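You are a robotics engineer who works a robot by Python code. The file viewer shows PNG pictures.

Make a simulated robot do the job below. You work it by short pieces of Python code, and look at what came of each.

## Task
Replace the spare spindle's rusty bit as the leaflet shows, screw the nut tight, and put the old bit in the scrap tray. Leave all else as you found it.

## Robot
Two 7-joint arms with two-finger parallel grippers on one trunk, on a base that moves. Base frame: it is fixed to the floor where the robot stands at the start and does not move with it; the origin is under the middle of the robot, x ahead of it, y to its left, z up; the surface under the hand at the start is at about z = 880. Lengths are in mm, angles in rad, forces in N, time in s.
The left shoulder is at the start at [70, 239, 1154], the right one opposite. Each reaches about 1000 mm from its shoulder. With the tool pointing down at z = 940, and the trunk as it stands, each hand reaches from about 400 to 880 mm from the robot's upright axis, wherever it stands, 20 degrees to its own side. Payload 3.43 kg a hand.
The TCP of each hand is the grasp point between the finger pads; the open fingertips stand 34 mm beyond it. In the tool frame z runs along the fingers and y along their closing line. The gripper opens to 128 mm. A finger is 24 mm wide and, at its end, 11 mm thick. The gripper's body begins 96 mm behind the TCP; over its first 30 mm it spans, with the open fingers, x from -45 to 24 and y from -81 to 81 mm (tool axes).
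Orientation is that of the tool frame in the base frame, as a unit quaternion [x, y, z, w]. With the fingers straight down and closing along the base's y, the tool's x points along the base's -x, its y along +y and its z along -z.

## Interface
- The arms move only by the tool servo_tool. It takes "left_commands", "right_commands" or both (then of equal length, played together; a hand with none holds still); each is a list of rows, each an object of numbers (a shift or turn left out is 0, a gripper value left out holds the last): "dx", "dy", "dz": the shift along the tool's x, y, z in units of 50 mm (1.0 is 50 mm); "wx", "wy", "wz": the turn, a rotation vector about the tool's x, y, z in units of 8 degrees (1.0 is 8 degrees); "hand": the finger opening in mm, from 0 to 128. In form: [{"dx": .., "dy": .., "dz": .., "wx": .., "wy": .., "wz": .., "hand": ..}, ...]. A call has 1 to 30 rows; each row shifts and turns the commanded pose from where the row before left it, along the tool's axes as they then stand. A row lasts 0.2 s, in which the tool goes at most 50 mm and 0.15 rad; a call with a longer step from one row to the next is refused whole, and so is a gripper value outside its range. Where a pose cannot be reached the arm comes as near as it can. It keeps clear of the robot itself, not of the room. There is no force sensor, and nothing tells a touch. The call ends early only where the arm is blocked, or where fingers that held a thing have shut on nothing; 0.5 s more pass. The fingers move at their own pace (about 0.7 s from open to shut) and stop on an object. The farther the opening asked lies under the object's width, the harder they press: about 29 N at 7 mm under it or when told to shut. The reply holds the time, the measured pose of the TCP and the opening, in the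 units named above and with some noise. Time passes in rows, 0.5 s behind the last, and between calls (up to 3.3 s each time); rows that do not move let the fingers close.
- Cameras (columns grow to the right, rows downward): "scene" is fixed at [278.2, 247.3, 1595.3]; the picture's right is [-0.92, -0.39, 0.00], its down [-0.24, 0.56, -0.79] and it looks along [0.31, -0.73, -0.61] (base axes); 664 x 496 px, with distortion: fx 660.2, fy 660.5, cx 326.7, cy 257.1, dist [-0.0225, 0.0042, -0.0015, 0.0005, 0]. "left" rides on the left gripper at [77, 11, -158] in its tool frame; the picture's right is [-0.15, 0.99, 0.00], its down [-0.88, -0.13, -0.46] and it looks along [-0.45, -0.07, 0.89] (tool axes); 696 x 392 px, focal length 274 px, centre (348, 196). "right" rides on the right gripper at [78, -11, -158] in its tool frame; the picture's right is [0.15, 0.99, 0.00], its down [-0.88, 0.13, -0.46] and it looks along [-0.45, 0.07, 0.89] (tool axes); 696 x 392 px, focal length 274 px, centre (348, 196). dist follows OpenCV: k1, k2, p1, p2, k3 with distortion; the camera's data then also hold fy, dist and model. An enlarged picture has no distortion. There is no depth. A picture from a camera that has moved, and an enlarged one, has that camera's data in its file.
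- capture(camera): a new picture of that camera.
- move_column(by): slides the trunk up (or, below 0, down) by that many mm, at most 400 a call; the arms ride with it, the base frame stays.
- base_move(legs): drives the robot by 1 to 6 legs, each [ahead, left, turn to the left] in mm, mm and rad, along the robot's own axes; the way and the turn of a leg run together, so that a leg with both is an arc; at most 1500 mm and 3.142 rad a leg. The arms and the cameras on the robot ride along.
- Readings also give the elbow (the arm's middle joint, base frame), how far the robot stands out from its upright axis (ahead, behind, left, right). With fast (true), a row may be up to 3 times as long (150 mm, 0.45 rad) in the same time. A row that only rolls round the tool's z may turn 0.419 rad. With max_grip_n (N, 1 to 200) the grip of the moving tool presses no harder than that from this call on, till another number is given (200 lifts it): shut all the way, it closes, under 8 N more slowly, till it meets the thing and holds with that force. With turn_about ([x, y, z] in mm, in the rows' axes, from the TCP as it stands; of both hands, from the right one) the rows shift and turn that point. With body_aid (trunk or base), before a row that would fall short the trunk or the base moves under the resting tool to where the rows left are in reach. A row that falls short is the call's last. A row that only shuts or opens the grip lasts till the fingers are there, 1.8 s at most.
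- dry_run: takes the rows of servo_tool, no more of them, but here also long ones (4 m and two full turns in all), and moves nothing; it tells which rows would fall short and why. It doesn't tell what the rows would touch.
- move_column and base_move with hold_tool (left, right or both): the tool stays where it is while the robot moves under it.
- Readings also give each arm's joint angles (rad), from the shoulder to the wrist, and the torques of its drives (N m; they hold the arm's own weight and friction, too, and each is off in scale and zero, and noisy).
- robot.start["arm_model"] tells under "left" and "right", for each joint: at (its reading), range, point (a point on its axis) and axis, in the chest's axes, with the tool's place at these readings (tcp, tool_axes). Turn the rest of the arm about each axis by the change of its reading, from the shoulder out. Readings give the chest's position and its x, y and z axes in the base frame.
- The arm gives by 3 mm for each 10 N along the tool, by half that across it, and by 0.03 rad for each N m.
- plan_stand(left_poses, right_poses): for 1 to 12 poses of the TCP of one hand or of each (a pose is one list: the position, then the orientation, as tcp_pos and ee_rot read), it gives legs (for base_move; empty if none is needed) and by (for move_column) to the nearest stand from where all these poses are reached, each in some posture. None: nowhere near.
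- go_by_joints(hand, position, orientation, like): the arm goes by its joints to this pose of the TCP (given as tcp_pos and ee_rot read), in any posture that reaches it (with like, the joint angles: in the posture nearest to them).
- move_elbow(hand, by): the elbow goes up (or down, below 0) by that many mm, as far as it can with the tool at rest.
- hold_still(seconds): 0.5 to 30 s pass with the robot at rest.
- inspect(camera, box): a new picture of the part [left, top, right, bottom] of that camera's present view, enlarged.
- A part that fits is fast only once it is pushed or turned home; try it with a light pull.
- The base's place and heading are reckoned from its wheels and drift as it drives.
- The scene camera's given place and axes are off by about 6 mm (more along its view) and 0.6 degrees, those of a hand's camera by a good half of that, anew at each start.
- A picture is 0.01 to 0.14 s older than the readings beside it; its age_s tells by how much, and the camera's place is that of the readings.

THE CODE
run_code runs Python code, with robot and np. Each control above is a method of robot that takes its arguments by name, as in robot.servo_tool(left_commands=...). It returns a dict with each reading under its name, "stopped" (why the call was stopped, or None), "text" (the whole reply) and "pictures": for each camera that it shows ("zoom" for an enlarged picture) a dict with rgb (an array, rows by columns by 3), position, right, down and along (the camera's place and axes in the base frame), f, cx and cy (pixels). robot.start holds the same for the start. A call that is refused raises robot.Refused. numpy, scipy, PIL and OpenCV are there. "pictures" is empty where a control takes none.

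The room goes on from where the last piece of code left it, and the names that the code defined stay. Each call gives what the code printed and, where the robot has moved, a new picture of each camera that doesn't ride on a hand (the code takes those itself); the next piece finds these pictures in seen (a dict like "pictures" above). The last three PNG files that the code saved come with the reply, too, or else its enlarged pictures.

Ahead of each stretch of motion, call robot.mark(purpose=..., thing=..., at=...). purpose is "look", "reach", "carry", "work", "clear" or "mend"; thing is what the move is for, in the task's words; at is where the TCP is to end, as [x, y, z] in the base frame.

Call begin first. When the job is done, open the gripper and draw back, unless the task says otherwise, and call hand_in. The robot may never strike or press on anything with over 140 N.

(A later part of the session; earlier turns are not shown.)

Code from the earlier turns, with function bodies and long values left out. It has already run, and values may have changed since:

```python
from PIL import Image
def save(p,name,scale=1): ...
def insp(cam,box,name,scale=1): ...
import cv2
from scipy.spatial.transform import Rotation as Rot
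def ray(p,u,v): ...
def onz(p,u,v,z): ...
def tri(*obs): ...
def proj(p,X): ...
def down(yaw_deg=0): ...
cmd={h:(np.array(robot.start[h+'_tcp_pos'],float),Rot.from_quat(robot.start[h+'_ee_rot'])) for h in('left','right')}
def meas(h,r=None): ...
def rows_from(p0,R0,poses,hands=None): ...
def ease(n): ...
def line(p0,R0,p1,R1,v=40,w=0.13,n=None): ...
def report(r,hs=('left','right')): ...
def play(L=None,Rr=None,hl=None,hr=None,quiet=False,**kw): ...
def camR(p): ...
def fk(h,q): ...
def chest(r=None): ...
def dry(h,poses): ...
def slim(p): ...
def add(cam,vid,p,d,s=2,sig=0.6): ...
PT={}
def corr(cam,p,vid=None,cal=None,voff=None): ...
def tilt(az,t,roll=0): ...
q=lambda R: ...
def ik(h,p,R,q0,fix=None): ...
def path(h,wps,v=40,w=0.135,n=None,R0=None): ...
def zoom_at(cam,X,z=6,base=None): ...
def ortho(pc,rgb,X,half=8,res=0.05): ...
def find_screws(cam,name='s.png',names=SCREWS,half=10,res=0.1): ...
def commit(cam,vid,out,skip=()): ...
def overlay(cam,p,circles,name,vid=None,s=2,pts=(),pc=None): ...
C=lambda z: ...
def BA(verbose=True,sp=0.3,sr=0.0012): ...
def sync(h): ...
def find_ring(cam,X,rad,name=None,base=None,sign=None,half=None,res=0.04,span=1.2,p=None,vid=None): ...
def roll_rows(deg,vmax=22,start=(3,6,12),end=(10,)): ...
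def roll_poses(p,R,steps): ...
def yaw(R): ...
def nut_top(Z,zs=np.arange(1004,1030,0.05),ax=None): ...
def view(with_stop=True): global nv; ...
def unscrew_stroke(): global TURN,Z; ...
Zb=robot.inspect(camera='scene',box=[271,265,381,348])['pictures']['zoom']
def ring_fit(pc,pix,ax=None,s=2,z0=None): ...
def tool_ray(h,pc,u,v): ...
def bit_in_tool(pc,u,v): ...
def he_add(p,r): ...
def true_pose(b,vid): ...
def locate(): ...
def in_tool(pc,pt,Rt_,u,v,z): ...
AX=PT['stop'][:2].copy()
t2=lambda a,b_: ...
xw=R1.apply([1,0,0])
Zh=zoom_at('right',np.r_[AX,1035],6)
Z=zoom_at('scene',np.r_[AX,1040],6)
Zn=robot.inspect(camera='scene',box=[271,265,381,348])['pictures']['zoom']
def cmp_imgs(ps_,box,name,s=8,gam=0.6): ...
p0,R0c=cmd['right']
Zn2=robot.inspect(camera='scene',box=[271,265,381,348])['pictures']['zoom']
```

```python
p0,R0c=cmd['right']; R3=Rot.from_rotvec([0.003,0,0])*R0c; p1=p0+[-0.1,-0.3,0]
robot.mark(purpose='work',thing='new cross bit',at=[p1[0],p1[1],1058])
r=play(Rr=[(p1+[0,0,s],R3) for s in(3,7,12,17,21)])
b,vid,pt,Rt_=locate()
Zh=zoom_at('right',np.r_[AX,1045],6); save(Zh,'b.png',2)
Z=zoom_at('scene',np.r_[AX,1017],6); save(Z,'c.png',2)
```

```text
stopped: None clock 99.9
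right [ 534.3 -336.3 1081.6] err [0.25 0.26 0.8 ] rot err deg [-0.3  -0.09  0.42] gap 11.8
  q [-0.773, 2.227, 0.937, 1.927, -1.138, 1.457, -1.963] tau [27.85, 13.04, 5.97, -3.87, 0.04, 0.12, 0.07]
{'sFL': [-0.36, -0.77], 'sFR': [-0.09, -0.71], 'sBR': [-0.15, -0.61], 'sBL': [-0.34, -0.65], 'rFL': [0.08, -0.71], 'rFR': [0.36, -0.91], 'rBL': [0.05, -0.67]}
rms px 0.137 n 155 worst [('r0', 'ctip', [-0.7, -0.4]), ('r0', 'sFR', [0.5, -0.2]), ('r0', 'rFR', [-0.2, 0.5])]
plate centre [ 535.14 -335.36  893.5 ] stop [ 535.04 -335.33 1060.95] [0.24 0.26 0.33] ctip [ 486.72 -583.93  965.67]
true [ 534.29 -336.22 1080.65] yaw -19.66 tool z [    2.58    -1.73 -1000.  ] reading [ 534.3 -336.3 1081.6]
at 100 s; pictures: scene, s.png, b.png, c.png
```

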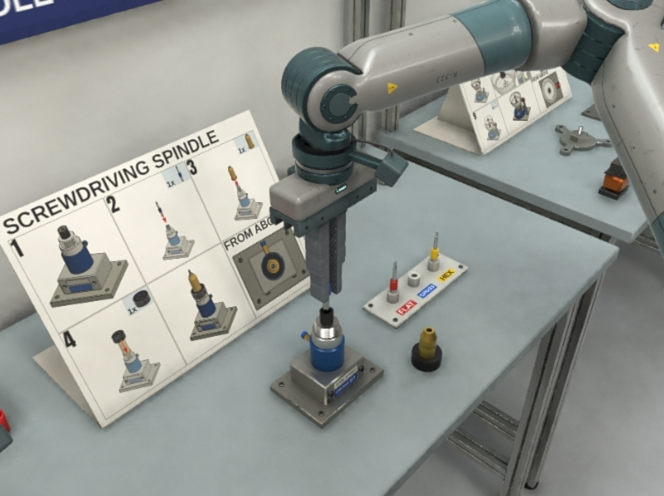

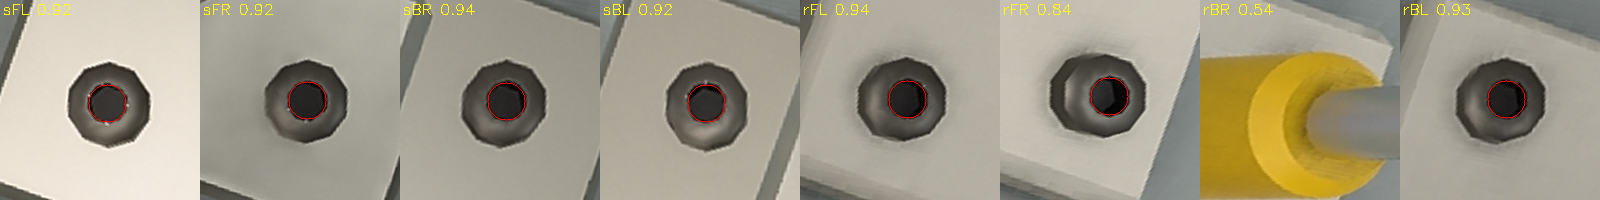

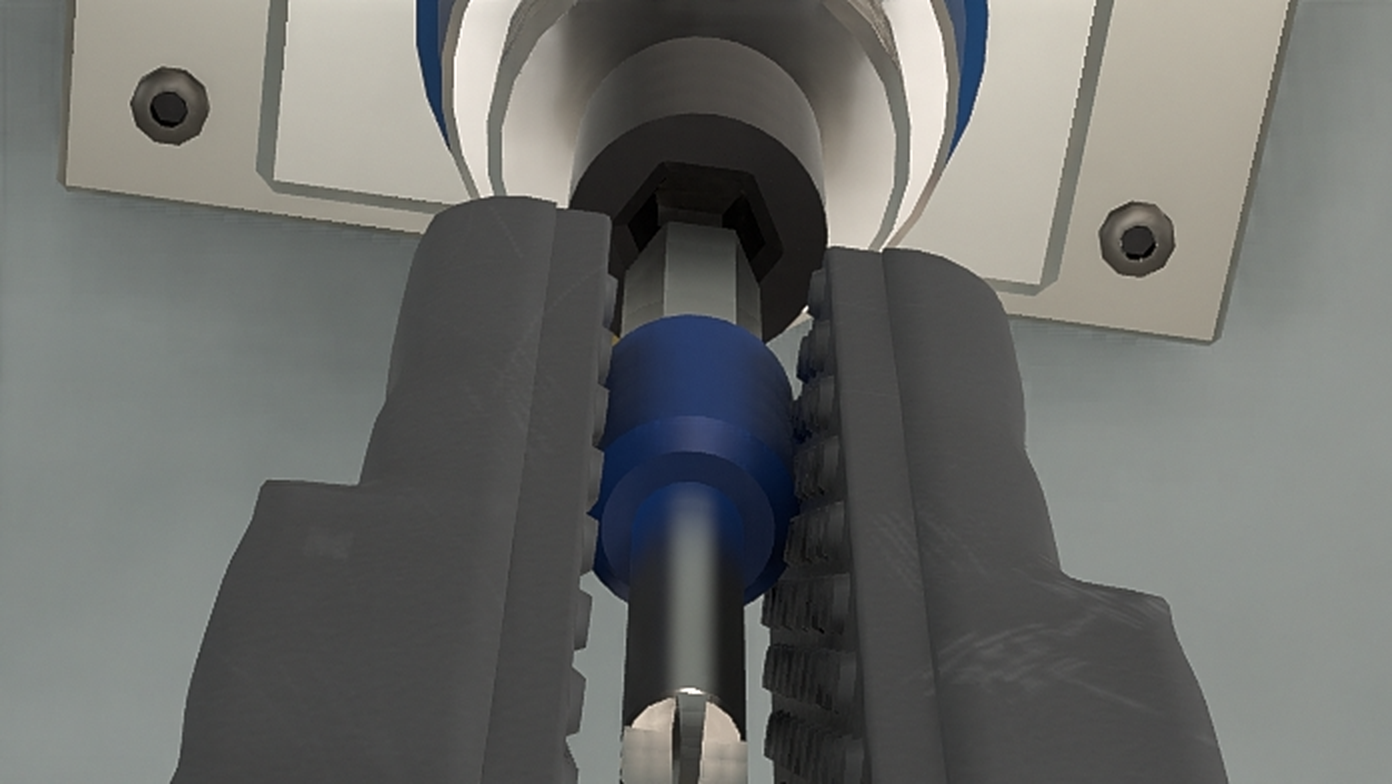

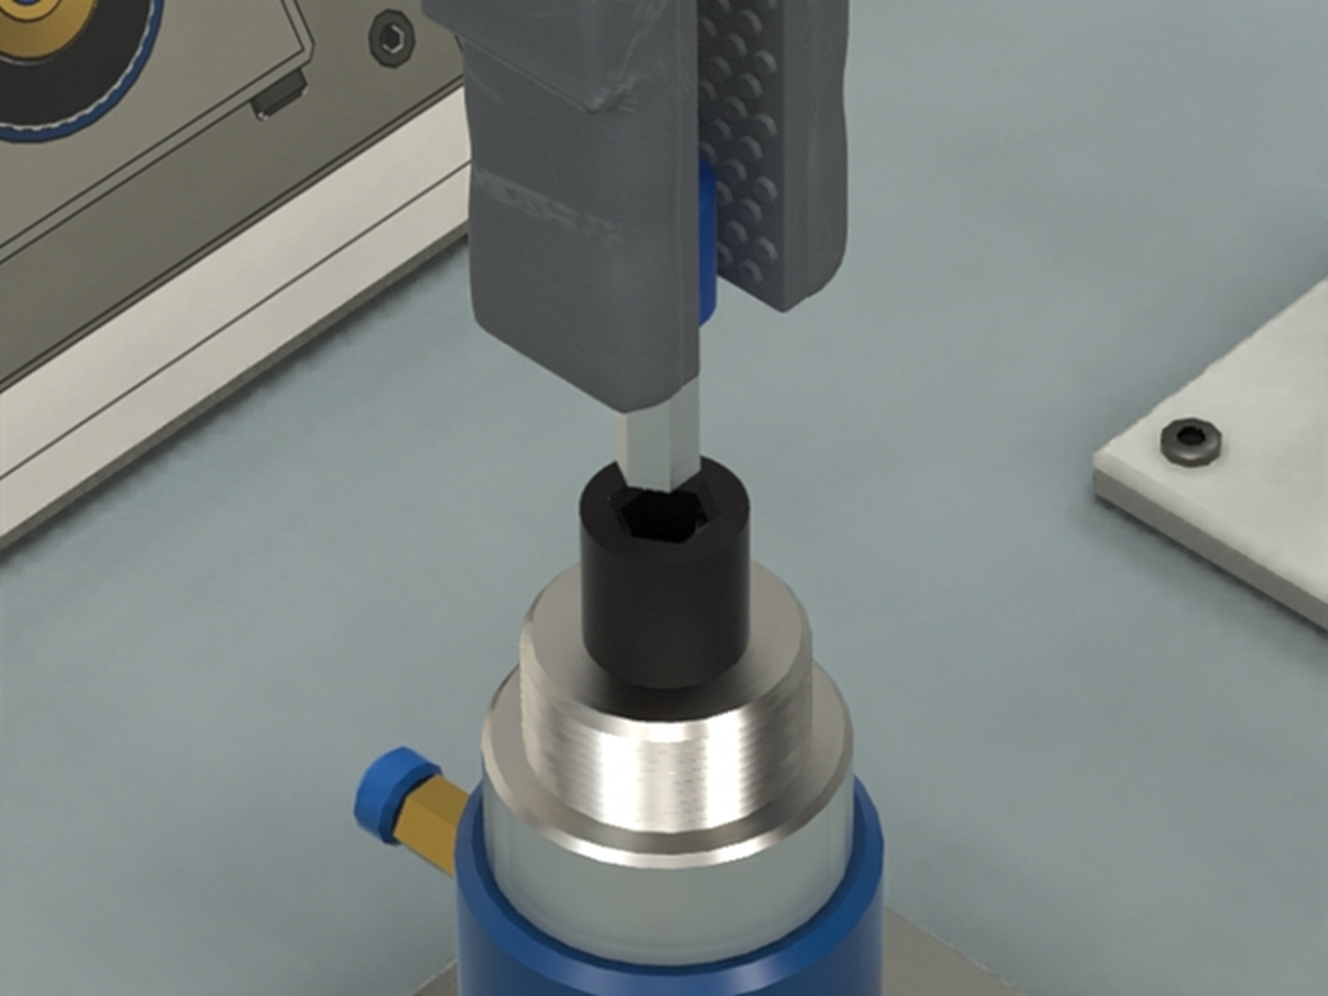

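```python
pc=corr('right',Zh,vid); ps=corr('scene',Z)
A=[t2((667.5,222),(700,470)),t2((734.5,230),(669,490))]; B=[t2((661.5,161),(721,516)),t2((750.5,172),(680,545))]
wa=np.linalg.norm(A[0][0]-A[1][0]); wb=np.linalg.norm(B[0][0]-B[1][0])
ca=(A[0][0]+A[1][0])/2-xw*wa*0.866; cb=(B[0][0]+B[1][0])/2-xw*wb*0.866; print(wa,wb,ca,cb,cb-ca)
d=np.clip((cb-ca)[:2]+[-0.1,0],-0.9,0.9)
p0,R0c=cmd['right']; p1=p0+np.r_[d,0]
r=play(Rr=[(p1-[0,0,s],R0c) for s in(1.5,3.5,5.5,8,11,14.5,18,21,24,27,30,33,33)])
b,vid,pt,Rt_=locate()
Zn3=robot.inspect(camera='scene',box=[271,265,381,348])['pictures']['zoom']
cmp_imgs([Zb,Zn,Zn3],[330,165,390,290],'a.png')
Zh=zoom_at('right',np.r_[AX,1035],6); save(Zh,'b.png',2)
```

```text
4.655996255871427 6.278204344370432 [ 536.01 -335.68 1022.59] [ 535.21 -335.41 1016.69] [-0.8   0.28 -5.9 ]
stopped: None clock 102.8
right [ 534.8 -334.9 1057.3] err [1.65 1.38 9.5 ] rot err deg [-0.01 -0.38  0.3 ] gap 11.9
  q [-0.812, 2.213, 0.93, 1.951, -1.175, 1.417, -1.948] tau [13.08, 11.71, 1.68, -0.6, 0.26, -0.59, -0.1]
{'sFL': [-0.13, -0.79], 'sFR': [-0.16, -0.67], 'sBR': [-0.2, -0.69], 'sBL': [-0.19, -0.8], 'rFL': [-0.21, -0.68], 'rFR': [-0.29, -0.76], 'rBL': [-0.23, -0.72]}
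rms px 0.135 n 162 worst [('r0', 'ctip', [-0.7, -0.4]), ('r0', 'sFR', [0.5, -0.2]), ('r0', 'rFR', [-0.2, 0.5])]
plate centre [ 535.11 -335.39  893.5 ] stop [ 535.02 -335.36 1060.93] [0.23 0.25 0.33] ctip [ 486.7  -583.92  965.66]
true [ 533.45 -335.67 1057.43] yaw -19.72 tool z [   6.71    3.55 -999.97] reading [ 534.8 -334.9 1057.3]
at 103 s; pictures: scene, s.png, a.png, b.png
```

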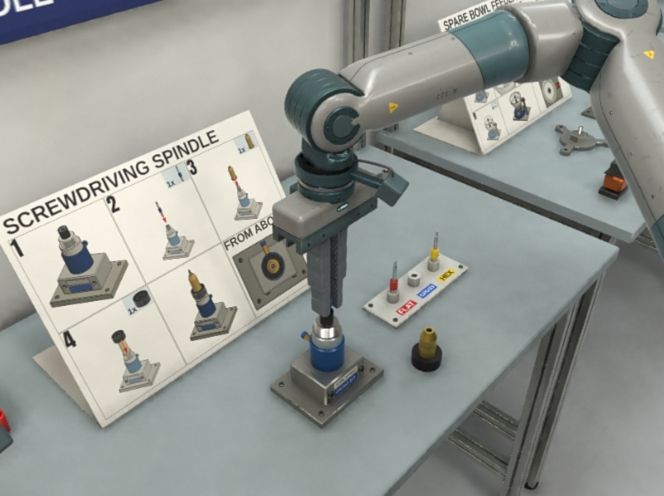

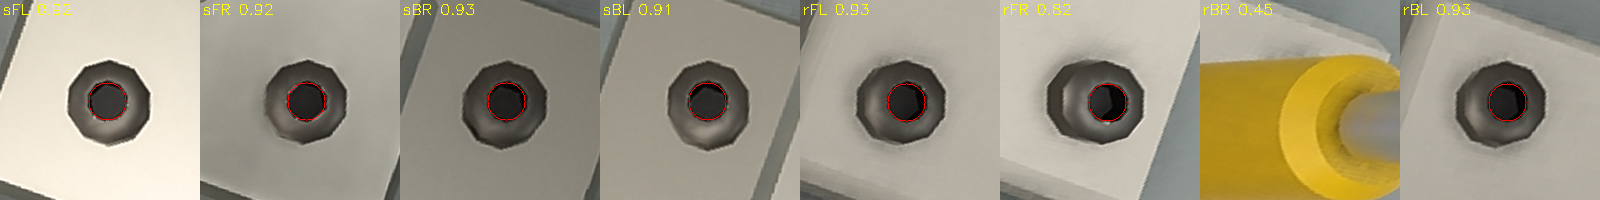

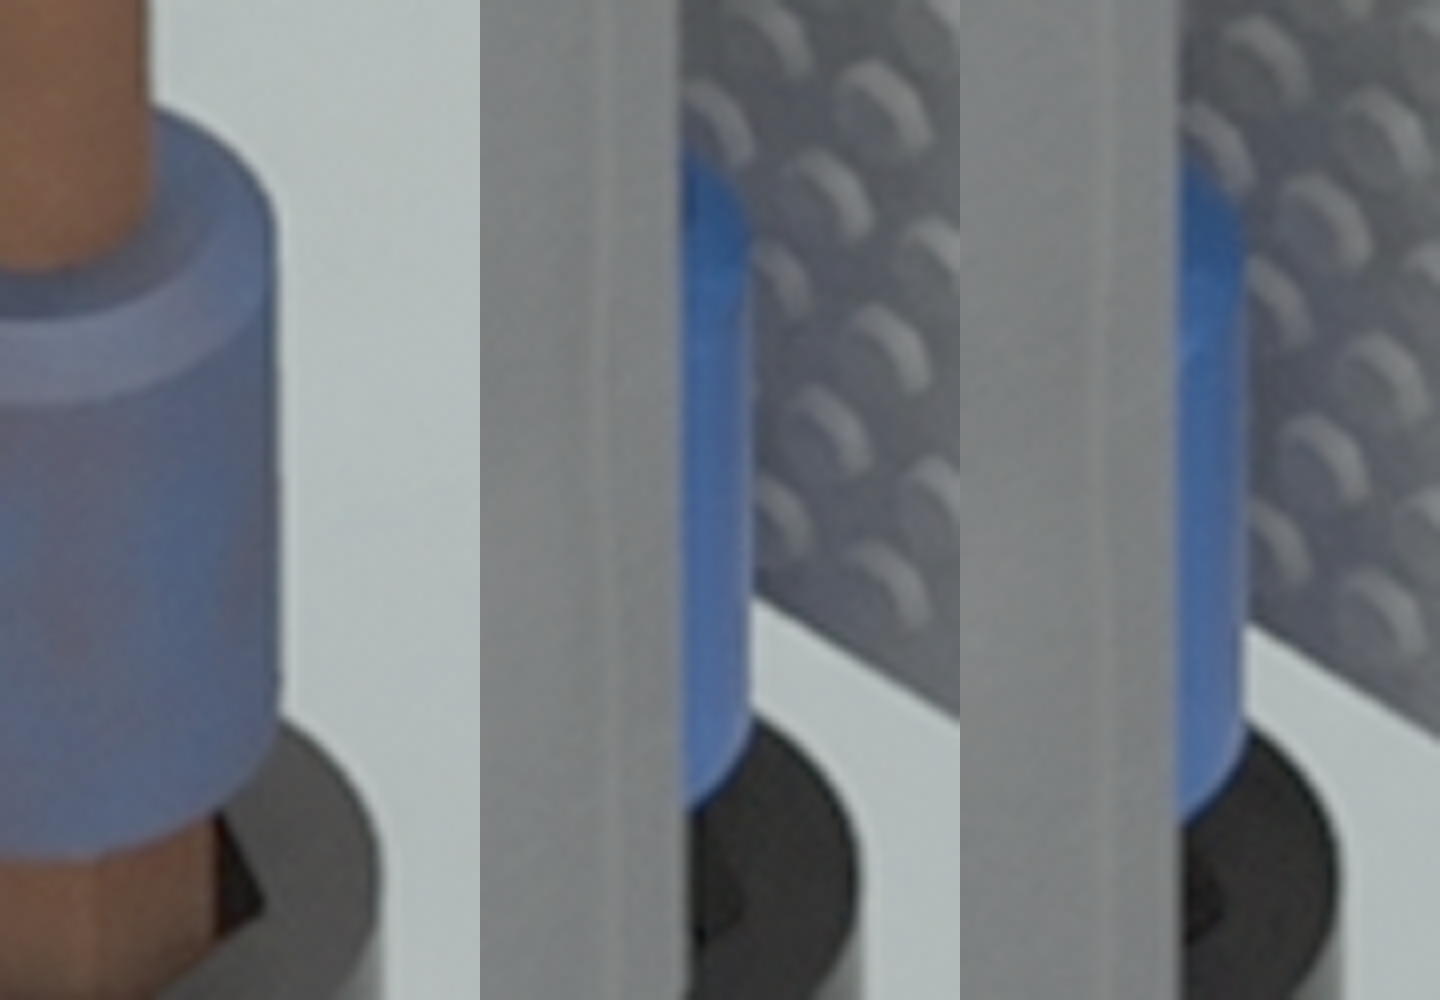

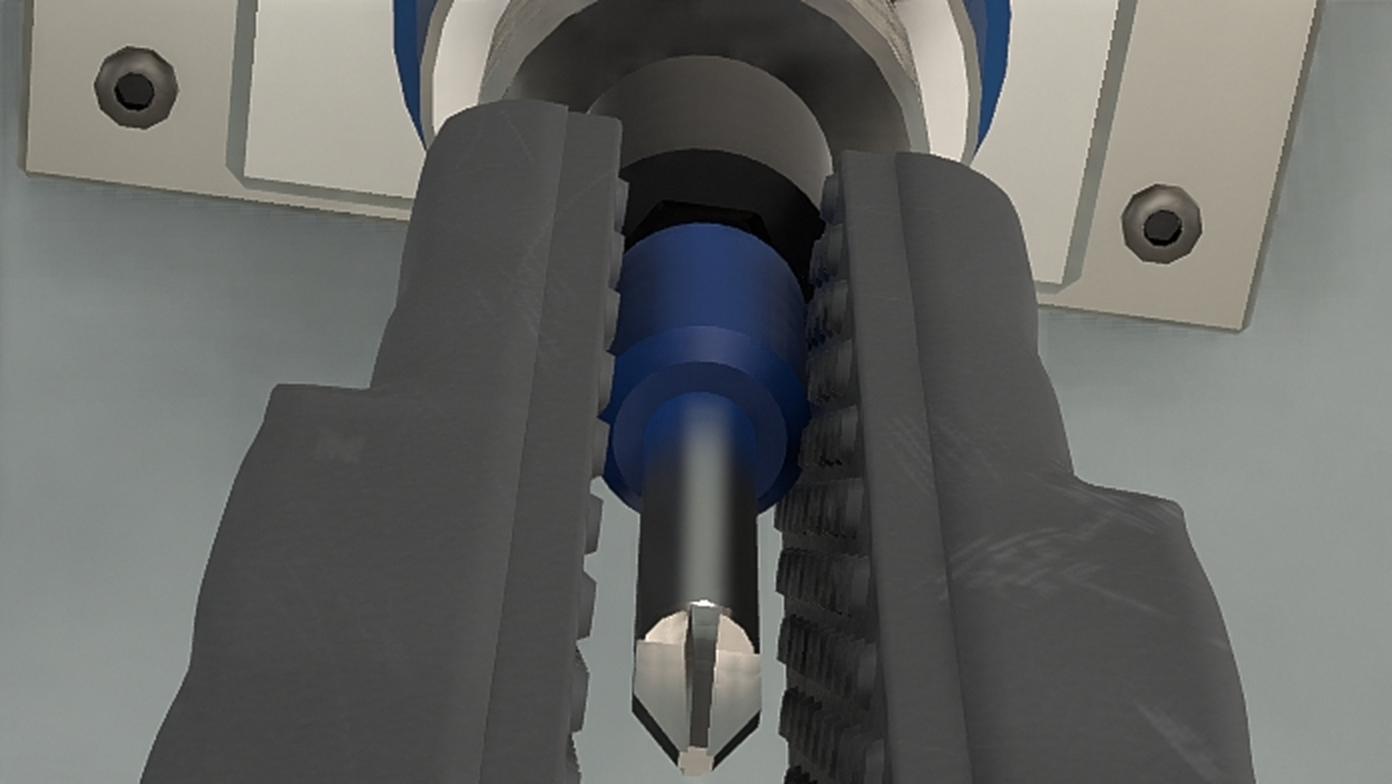

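```python
Y,rad,o=find_ring('scene',[418.6,-430.5,942.5],4.27,'a.png',span=2.5); print('sleeve top by scene',Y,rad)
p0,R0c=cmd['right']; p1=p0+[0.3,0,9.0]
robot.mark(purpose='clear',thing='new cross bit',at=[p1[0],p1[1],1125])
P=[(p0+[0,0,5],R0c),(p1,R0c),(p1,R0c),(p1+[0,0,12],R0c),(p1+[0,0,38],R0c),(p1+[0,0,68],R0c)]
r=play(Rr=P,hr=[None,None,42,None,None,None],quiet=True)
SX=np.array([418.6,-430.5]); RS=down(20); HS=np.r_[SX,0]-RS.apply([-0.6,1.1,0])
robot.mark(purpose='reach',thing='sleeve with the nut on it',at=[HS[0],HS[1],938])
sync('right')
r=play(Rr=path('right',[([470,-390,1110],down(0)),(HS+[2,2,1030],down(17)),(HS+[0,0,990],RS)],v=35))
b,vid,pt,Rt_=locate()
Zn4=robot.inspect(camera='scene',box=[271,265,381,348])['pictures']['zoom']
cmp_imgs([Zb,Zn4],[280,40,390,310],'a.png',s=4,gam=0.8)
Zh=zoom_at('right',np.r_[SX,930],5); save(Zh,'b.png',2)
Z=zoom_at('scene',np.r_[SX,925],6); save(Z,'c.png',2)
```

```text
sleeve top by scene [ 419.3  -429.35  942.5 ] 4.146302690909169
stopped: None clock 107.1
right [ 417.3 -429.2  990.9] err [-1.11  2.54  0.9 ] rot err deg [-0.13  0.09  0.15] gap 41.6
  q [-0.75, 1.777, 0.885, 2.246, -1.381, 1.574, -2.665] tau [16.18, 16.68, 5.5, -1.22, -0.1, -0.02, -0.08]
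{'sFR': [-1.45, -0.8], 'sBR': [-1.62, -0.63], 'rFL': [-1.34, -0.39], 'rFR': [-1.01, 0.1], 'rBR': [-1.13, 0.22], 'rBL': [-1.45, -0.32]}
rms px 0.134 n 168 worst [('r0', 'ctip', [-0.7, -0.4]), ('r0', 'sFR', [0.5, -0.2]), ('r0', 'rFR', [-0.2, 0.4])]
plate centre [ 535.11 -335.39  893.5 ] stop [ 535.02 -335.35 1061.06] [0.23 0.25 0.32] ctip [ 486.72 -584.04  965.73]
true [ 418.04 -430.65  990.97] yaw 20.04 tool z [   -0.95    -1.98 -1000.  ] reading [ 417.3 -429.2  990.9]
at 107 s; pictures: scene, a.png, b.png, c.png
```

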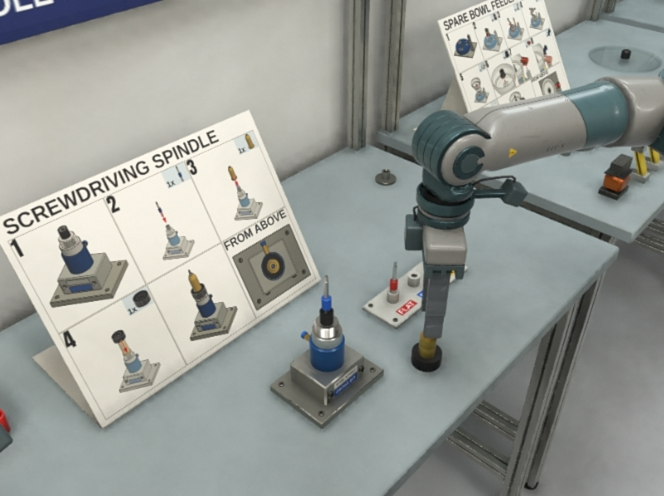

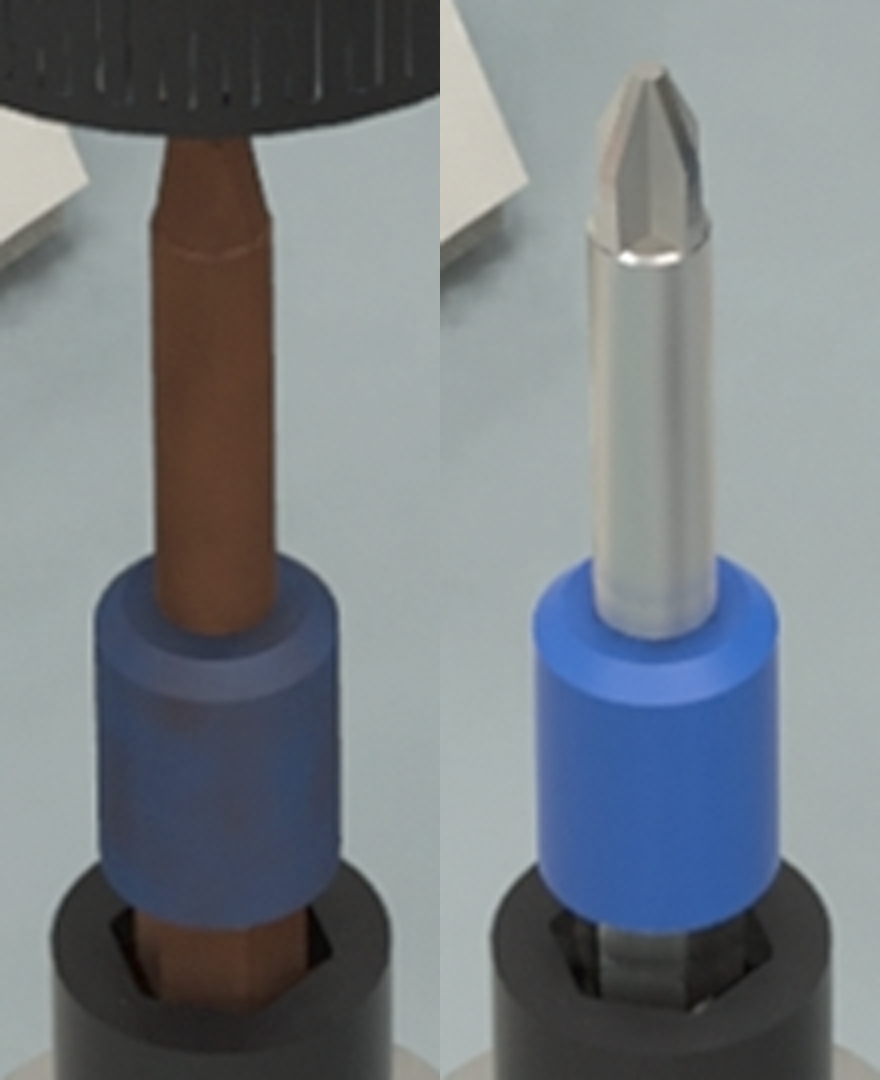

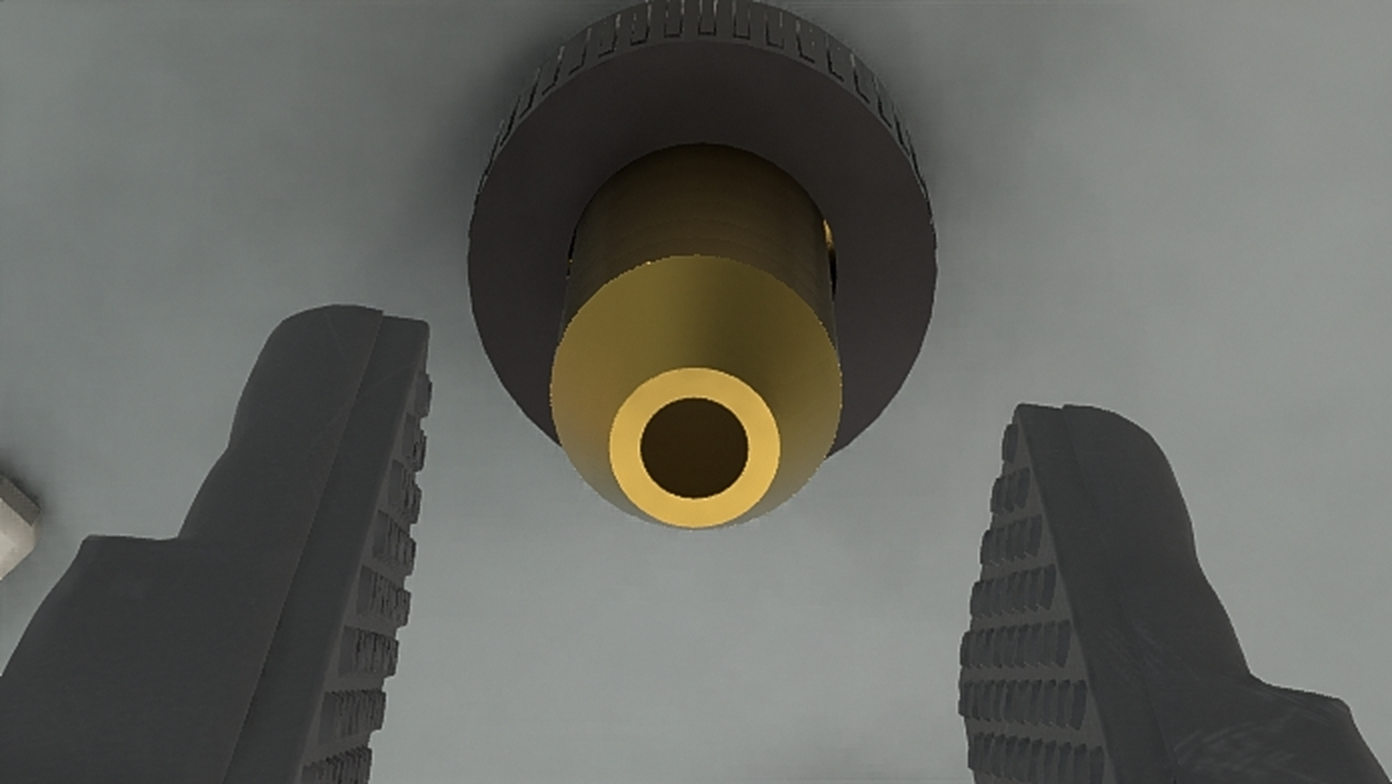

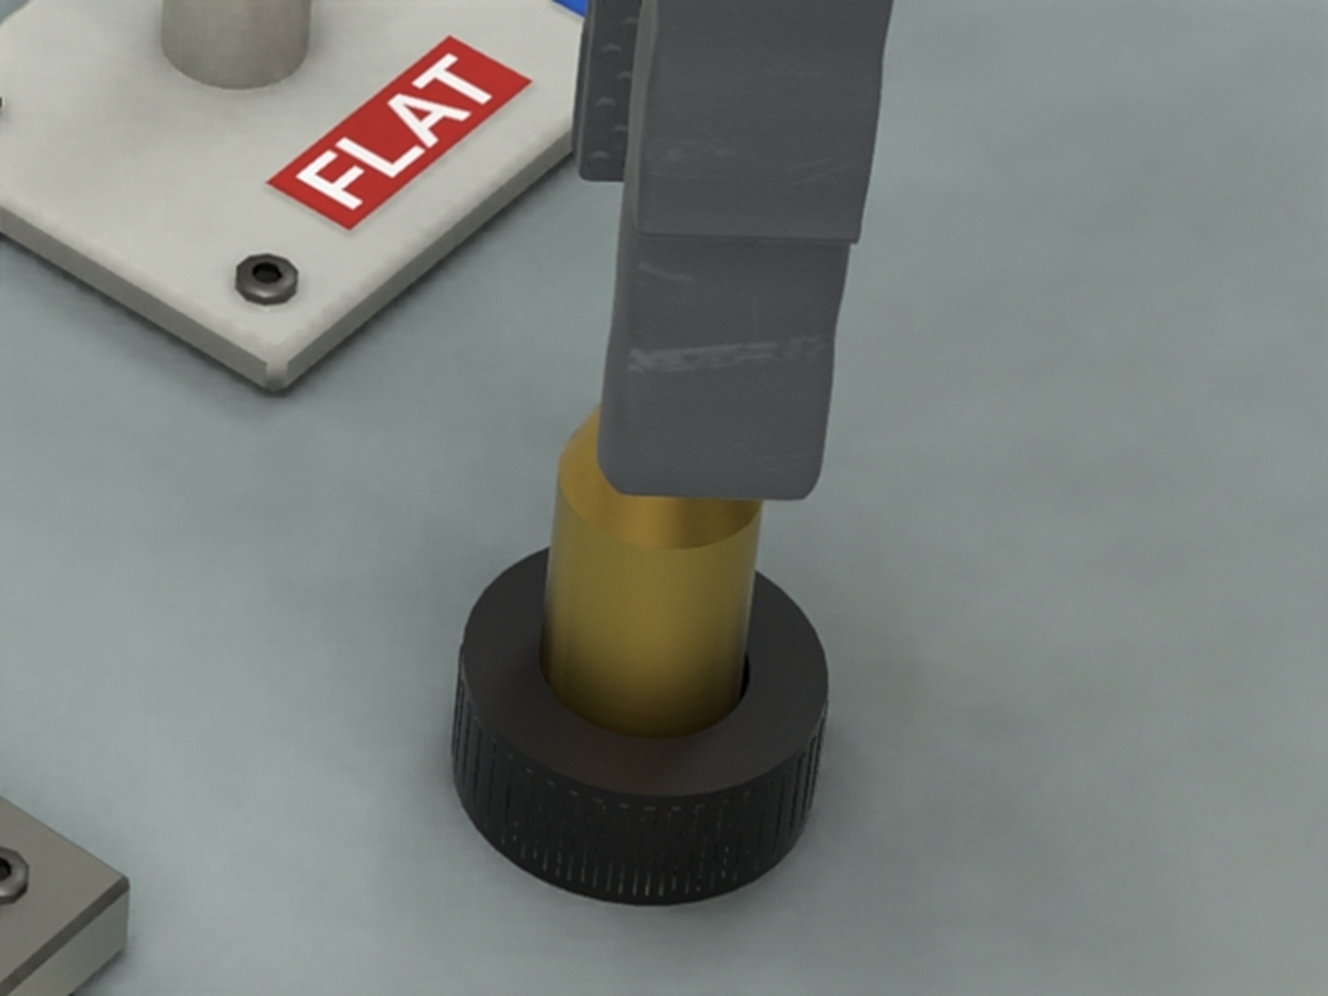

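```python
pc=corr('right',Zh,vid); so=corr('scene',o[0])
ST,e=tri((pc,694.5/2,447.5/2),(so,*o[1])); print(ST,e)
cmd['right']=(pt,Rt_); HS=np.r_[ST[:2],0]-RS.apply([-0.6,1.1,0])
r=play(Rr=path('right',[(HS+[0,0,970],RS),(HS+[0,0,ST[2]-2],RS)],v=18),hr=None)
b,vid,pt,Rt_=locate()
Zh=zoom_at('right',np.r_[SX,925],5); save(Zh,'b.png',2)
Y,rad,o2=find_ring('right',ST,4.27,None,sign=1,vid=vid,span=2); print(Y,rad,'in tool',Rt_.inv().apply(Y-pt))
```

```text
[ 419.35 -430.21  941.76] [0.1, 0.1]
stopped: None clock 108.5
right [ 418.6 -430.3  939.7] err [-0.56  1.15 -0.06] rot err deg [-0.15  0.21  0.15] gap 41.6
  q [-0.827, 1.772, 0.808, 2.262, -1.489, 1.463, -2.658] tau [16.44, 15.92, 5.55, -0.45, -0.09, -0.03, 0.04]
{'sFR': [1.67, 0.36], 'rFL': [1.62, -0.18], 'rFR': [1.15, -1.15], 'rBL': [1.89, -0.35]}
rms px 0.134 n 172 worst [('r0', 'ctip', [-0.7, -0.4]), ('r0', 'sFR', [0.5, -0.2]), ('r0', 'rFR', [-0.2, 0.4])]
plate centre [ 535.1  -335.4   893.51] stop [ 535.01 -335.37 1060.94] [0.23 0.25 0.31] ctip [ 486.74 -583.92  965.67]
true [ 419.1  -430.96  939.01] yaw 20.05 tool z [  -3.05   -2.03 -999.99] reading [ 418.6 -430.3  939.7]
[ 419.53 -430.06  941.76] 4.30337908537969 in tool [-0.7   0.7  -2.76]
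at 108 s; pictures: scene, s.png, b.png
```

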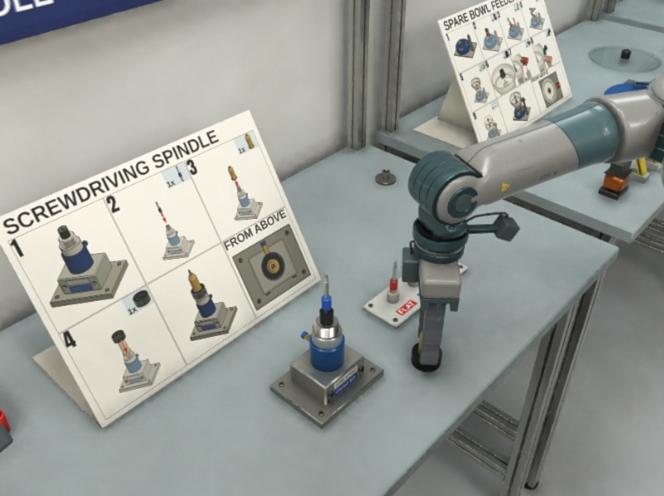

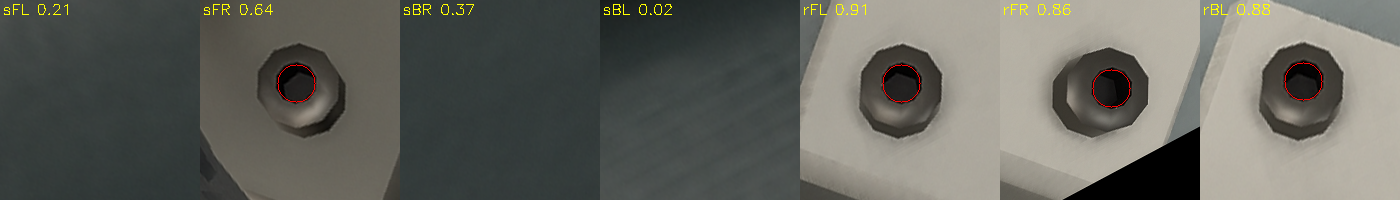

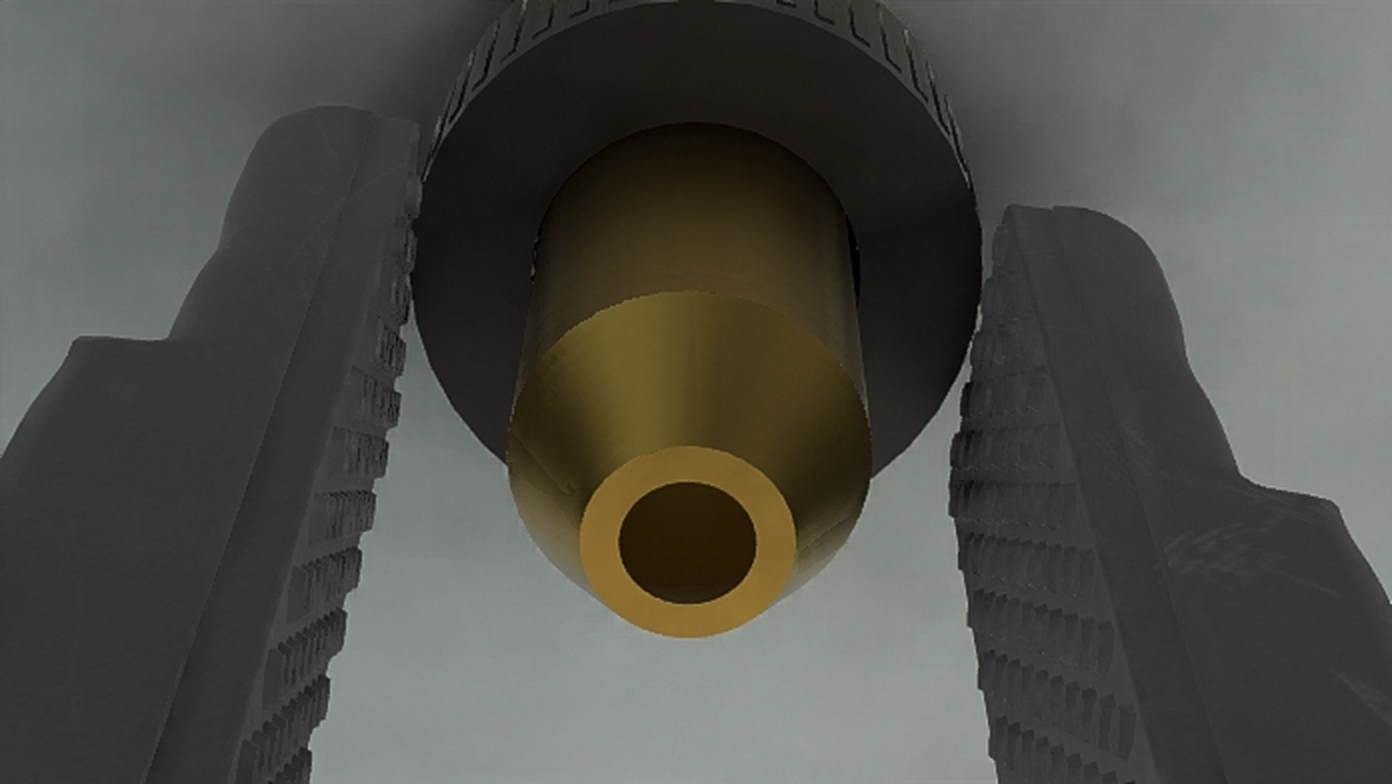

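```python
cmd['right']=(pt,Rt_); p1=pt+Rt_.apply([0,-0.35,0])
r=play(Rr=[(p1,RS),(p1,RS)],hr=[30,0],quiet=True); print(r['right_finger_gap'])
AX=PT['stop'][:2].copy(); R4=down(34); H=np.r_[AX,0]-R4.apply([-0.7,1.1,0])
robot.mark(purpose='carry',thing='sleeve with the nut on it',at=[H[0],H[1],1058])
P=[(p1+[0,0,4],RS),(p1+[0,0,12],RS)]; c0=cmd['right']; cmd['right']=P[-1]
P+=path('right',[(p1+[2,2,90],down(22)),([465,-392,1155],down(28)),(H+[-6,-5,1170],R4),(H+[0,0,1152],R4)],v=32); cmd['right']=c0
r=play(Rr=P)
b,vid,pt,Rt_=locate()
def sleeve_top(vid,pt,Rt_):
    X=pt+Rt_.apply([-0.7,1.1,-2.76]); Y,rad,o2=find_ring('right',X,4.27,None,sign=1,vid=vid,span=1.5); print('sleeve top',Y,'off axis',Y[:2]-AX,round(rad,2),'in tool',Rt_.inv().apply(Y-pt)); return Y
Y=sleeve_top(vid,pt,Rt_)
Z=zoom_at('scene',np.r_[AX,1100],6); 
overlay('scene',Z,[(np.r_[AX,pt[2]-66.3],22),(np.r_[AX,pt[2]-48.3],22),(np.r_[AX,pt[2]-48.3],12),(np.r_[AX,pt[2]-9.3],12)],'c.png')
Zh=zoom_at('right',np.r_[AX,1115],4)
overlay('right',Zh,[(np.r_[AX,pt[2]-66.3],22),(np.r_[AX,pt[2]-48.3],22),(np.r_[AX,pt[2]-48.3],12),(np.r_[AX,pt[2]-9.3],12)],'b.png',vid)
```

```text
23.1
stopped: None clock 112.5
right [ 535.2 -338.1 1153.8] err [ 0.16 -1.43  1.8 ] rot err deg [ 0.54 -0.19 -0.28] gap 23.1
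  q [-0.74, 2.232, 1.066, 1.824, -1.063, 1.625, -2.925] tau [27.04, 12.37, 5.99, -3.97, -0.08, -0.05, 0.04]
{'sFL': [-1.12, 0.53], 'sFR': [-1.19, 0.72], 'sBR': [-1.16, 0.79], 'rBL': [-1.22, 1.01]}
rms px 0.136 n 176 worst [('r0', 'ctip', [-0.7, -0.4]), ('r0', 'sFR', [0.5, -0.2]), ('r0', 'rFR', [-0.2, 0.5])]
plate centre [ 535.06 -335.4   893.51] stop [ 534.98 -335.36 1060.91] [0.23 0.25 0.31] ctip [ 486.74 -583.89  965.66]
true [ 535.13 -338.37 1153.43] yaw 33.68 tool z [   3.17    9.01 -999.95] reading [ 535.2 -338.1 1153.8]
sleeve top [ 535.22 -337.5  1156.2 ] off axis [ 0.21 -2.14] 4.34 in tool [-0.58  0.69 -2.76]
at 113 s; pictures: scene, s.png, c.png, b.png
```

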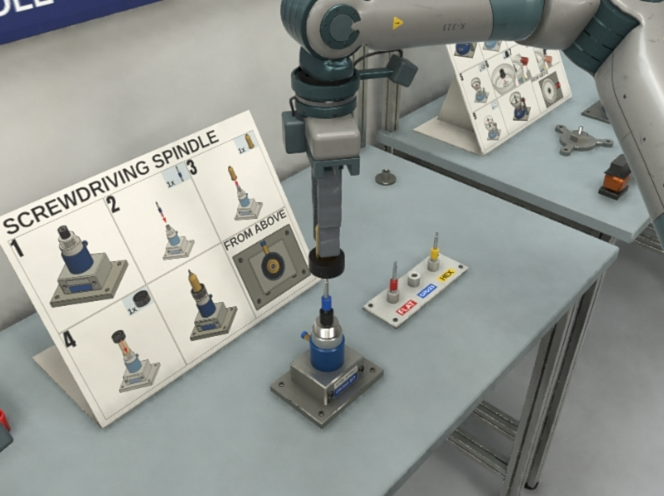

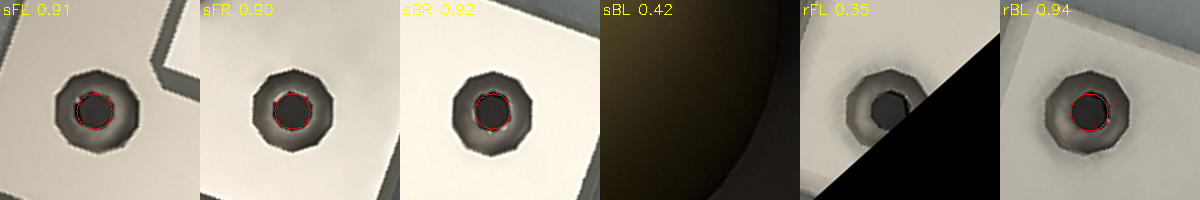

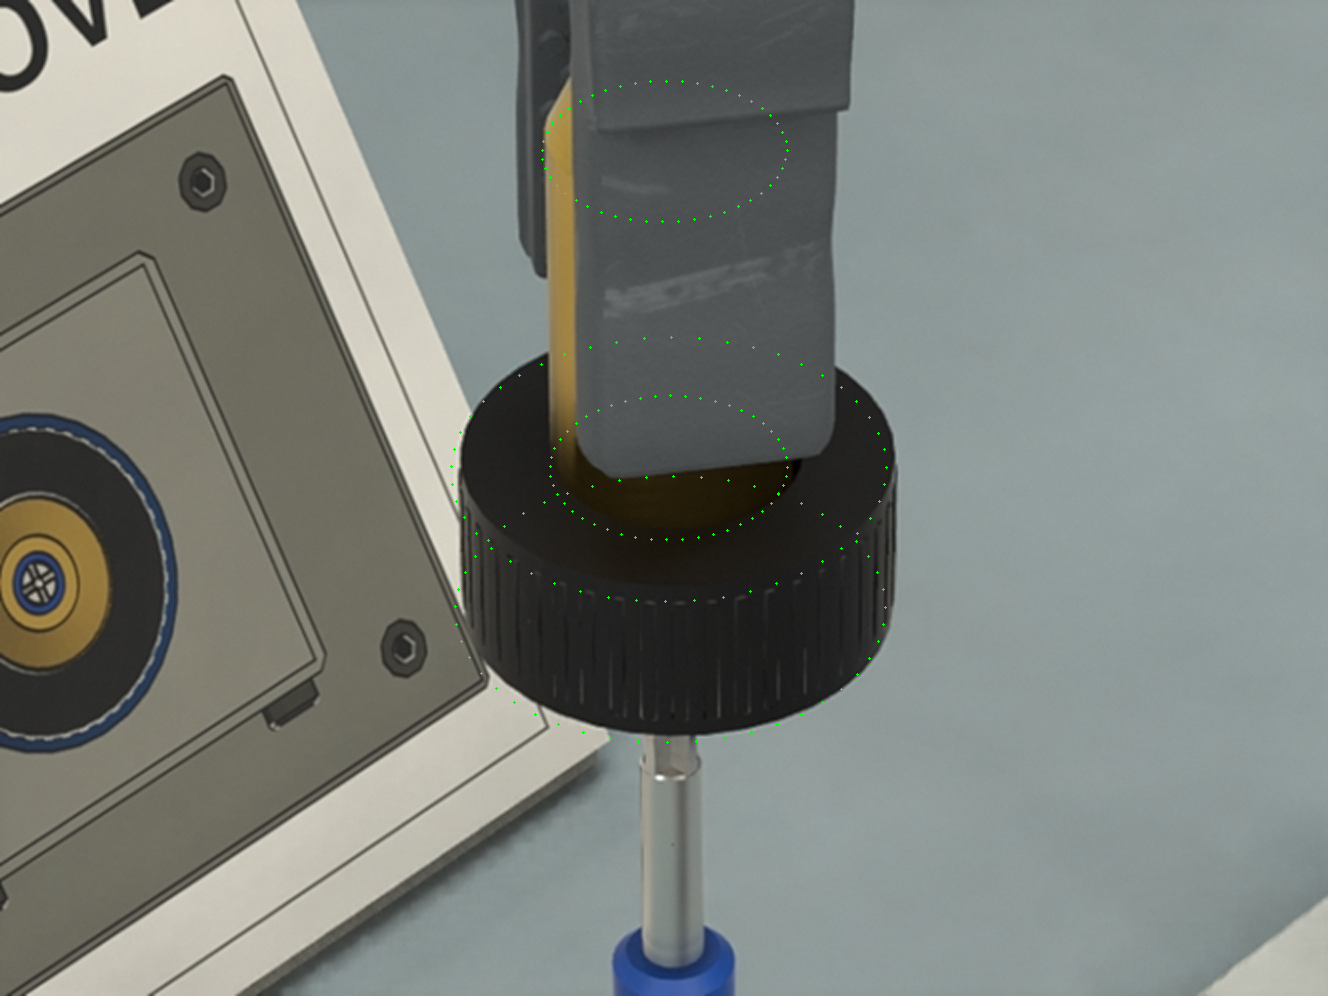

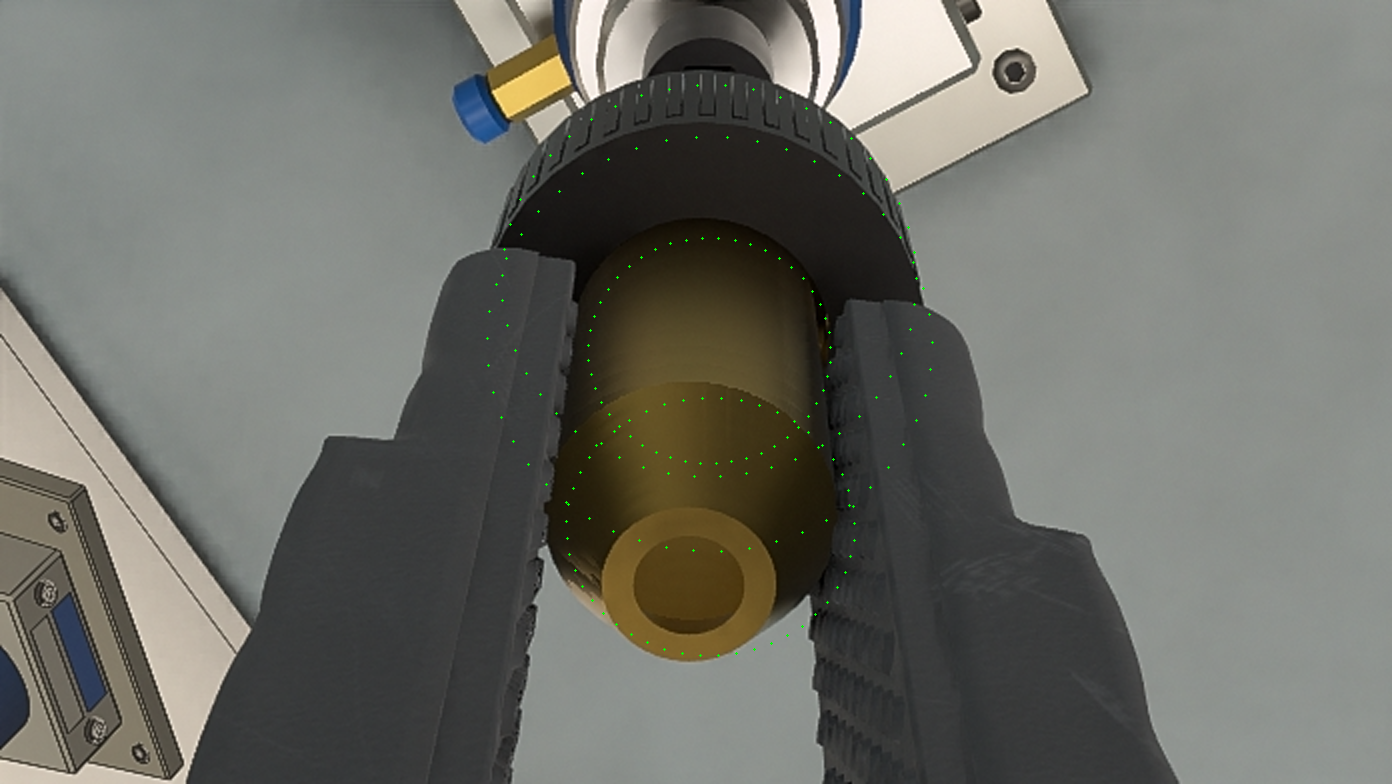

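```python
cmd['right']=(pt,Rt_); H=np.r_[AX,0]-R4.apply([-0.6,0.7,0])
r=play(Rr=path('right',[(H+[0,0,1135],R4),(H+[0,0,1088],R4)],v=14))
b,vid,pt,Rt_=locate(); Y=sleeve_top(vid,pt,Rt_)
def show_sleeve():
    cs=[(np.r_[AX,pt[2]-66.3],22),(np.r_[AX,pt[2]-48.3],22),(np.r_[AX,pt[2]-48.3],12),(np.r_[AX,pt[2]-9.3],12)]
    overlay('scene',zoom_at('scene',np.r_[AX,pt[2]-50],6),cs,'c.png')
    overlay('right',zoom_at('right',np.r_[AX,pt[2]-30],4),cs,'b.png',vid)
show_sleeve()
```

```text
stopped: None clock 114.3
right [ 533.8 -336.9 1087.5] err [-1.1  -0.62 -0.5 ] rot err deg [-0.18  0.19  0.19] gap 23.1
  q [-0.824, 2.204, 1.033, 1.916, -1.152, 1.525, -2.887] tau [27.77, 11.45, 6.14, -3.41, -0.09, -0.02, -0.04]
{'sFL': [0.77, -0.52], 'sFR': [0.57, -0.4], 'sBR': [0.59, -0.48], 'rBL': [0.47, -0.5]}
rms px 0.135 n 180 worst [('r0', 'ctip', [-0.7, -0.4]), ('r0', 'sFR', [0.5, -0.2]), ('r0', 'rFR', [-0.2, 0.5])]
plate centre [ 535.08 -335.4   893.51] stop [ 534.99 -335.36 1060.9 ] [0.23 0.25 0.31] ctip [ 486.74 -583.88  965.66]
true [ 534.85 -336.73 1087.81] yaw 34.27 tool z [  -4.68   -3.03 -999.98] reading [ 533.8 -336.9 1087.5]
sleeve top [ 535.07 -335.81 1090.56] off axis [ 0.06 -0.45] 4.28 in tool [-0.68  0.63 -2.76]
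at 114 s; pictures: scene, s.png, c.png, b.png
```

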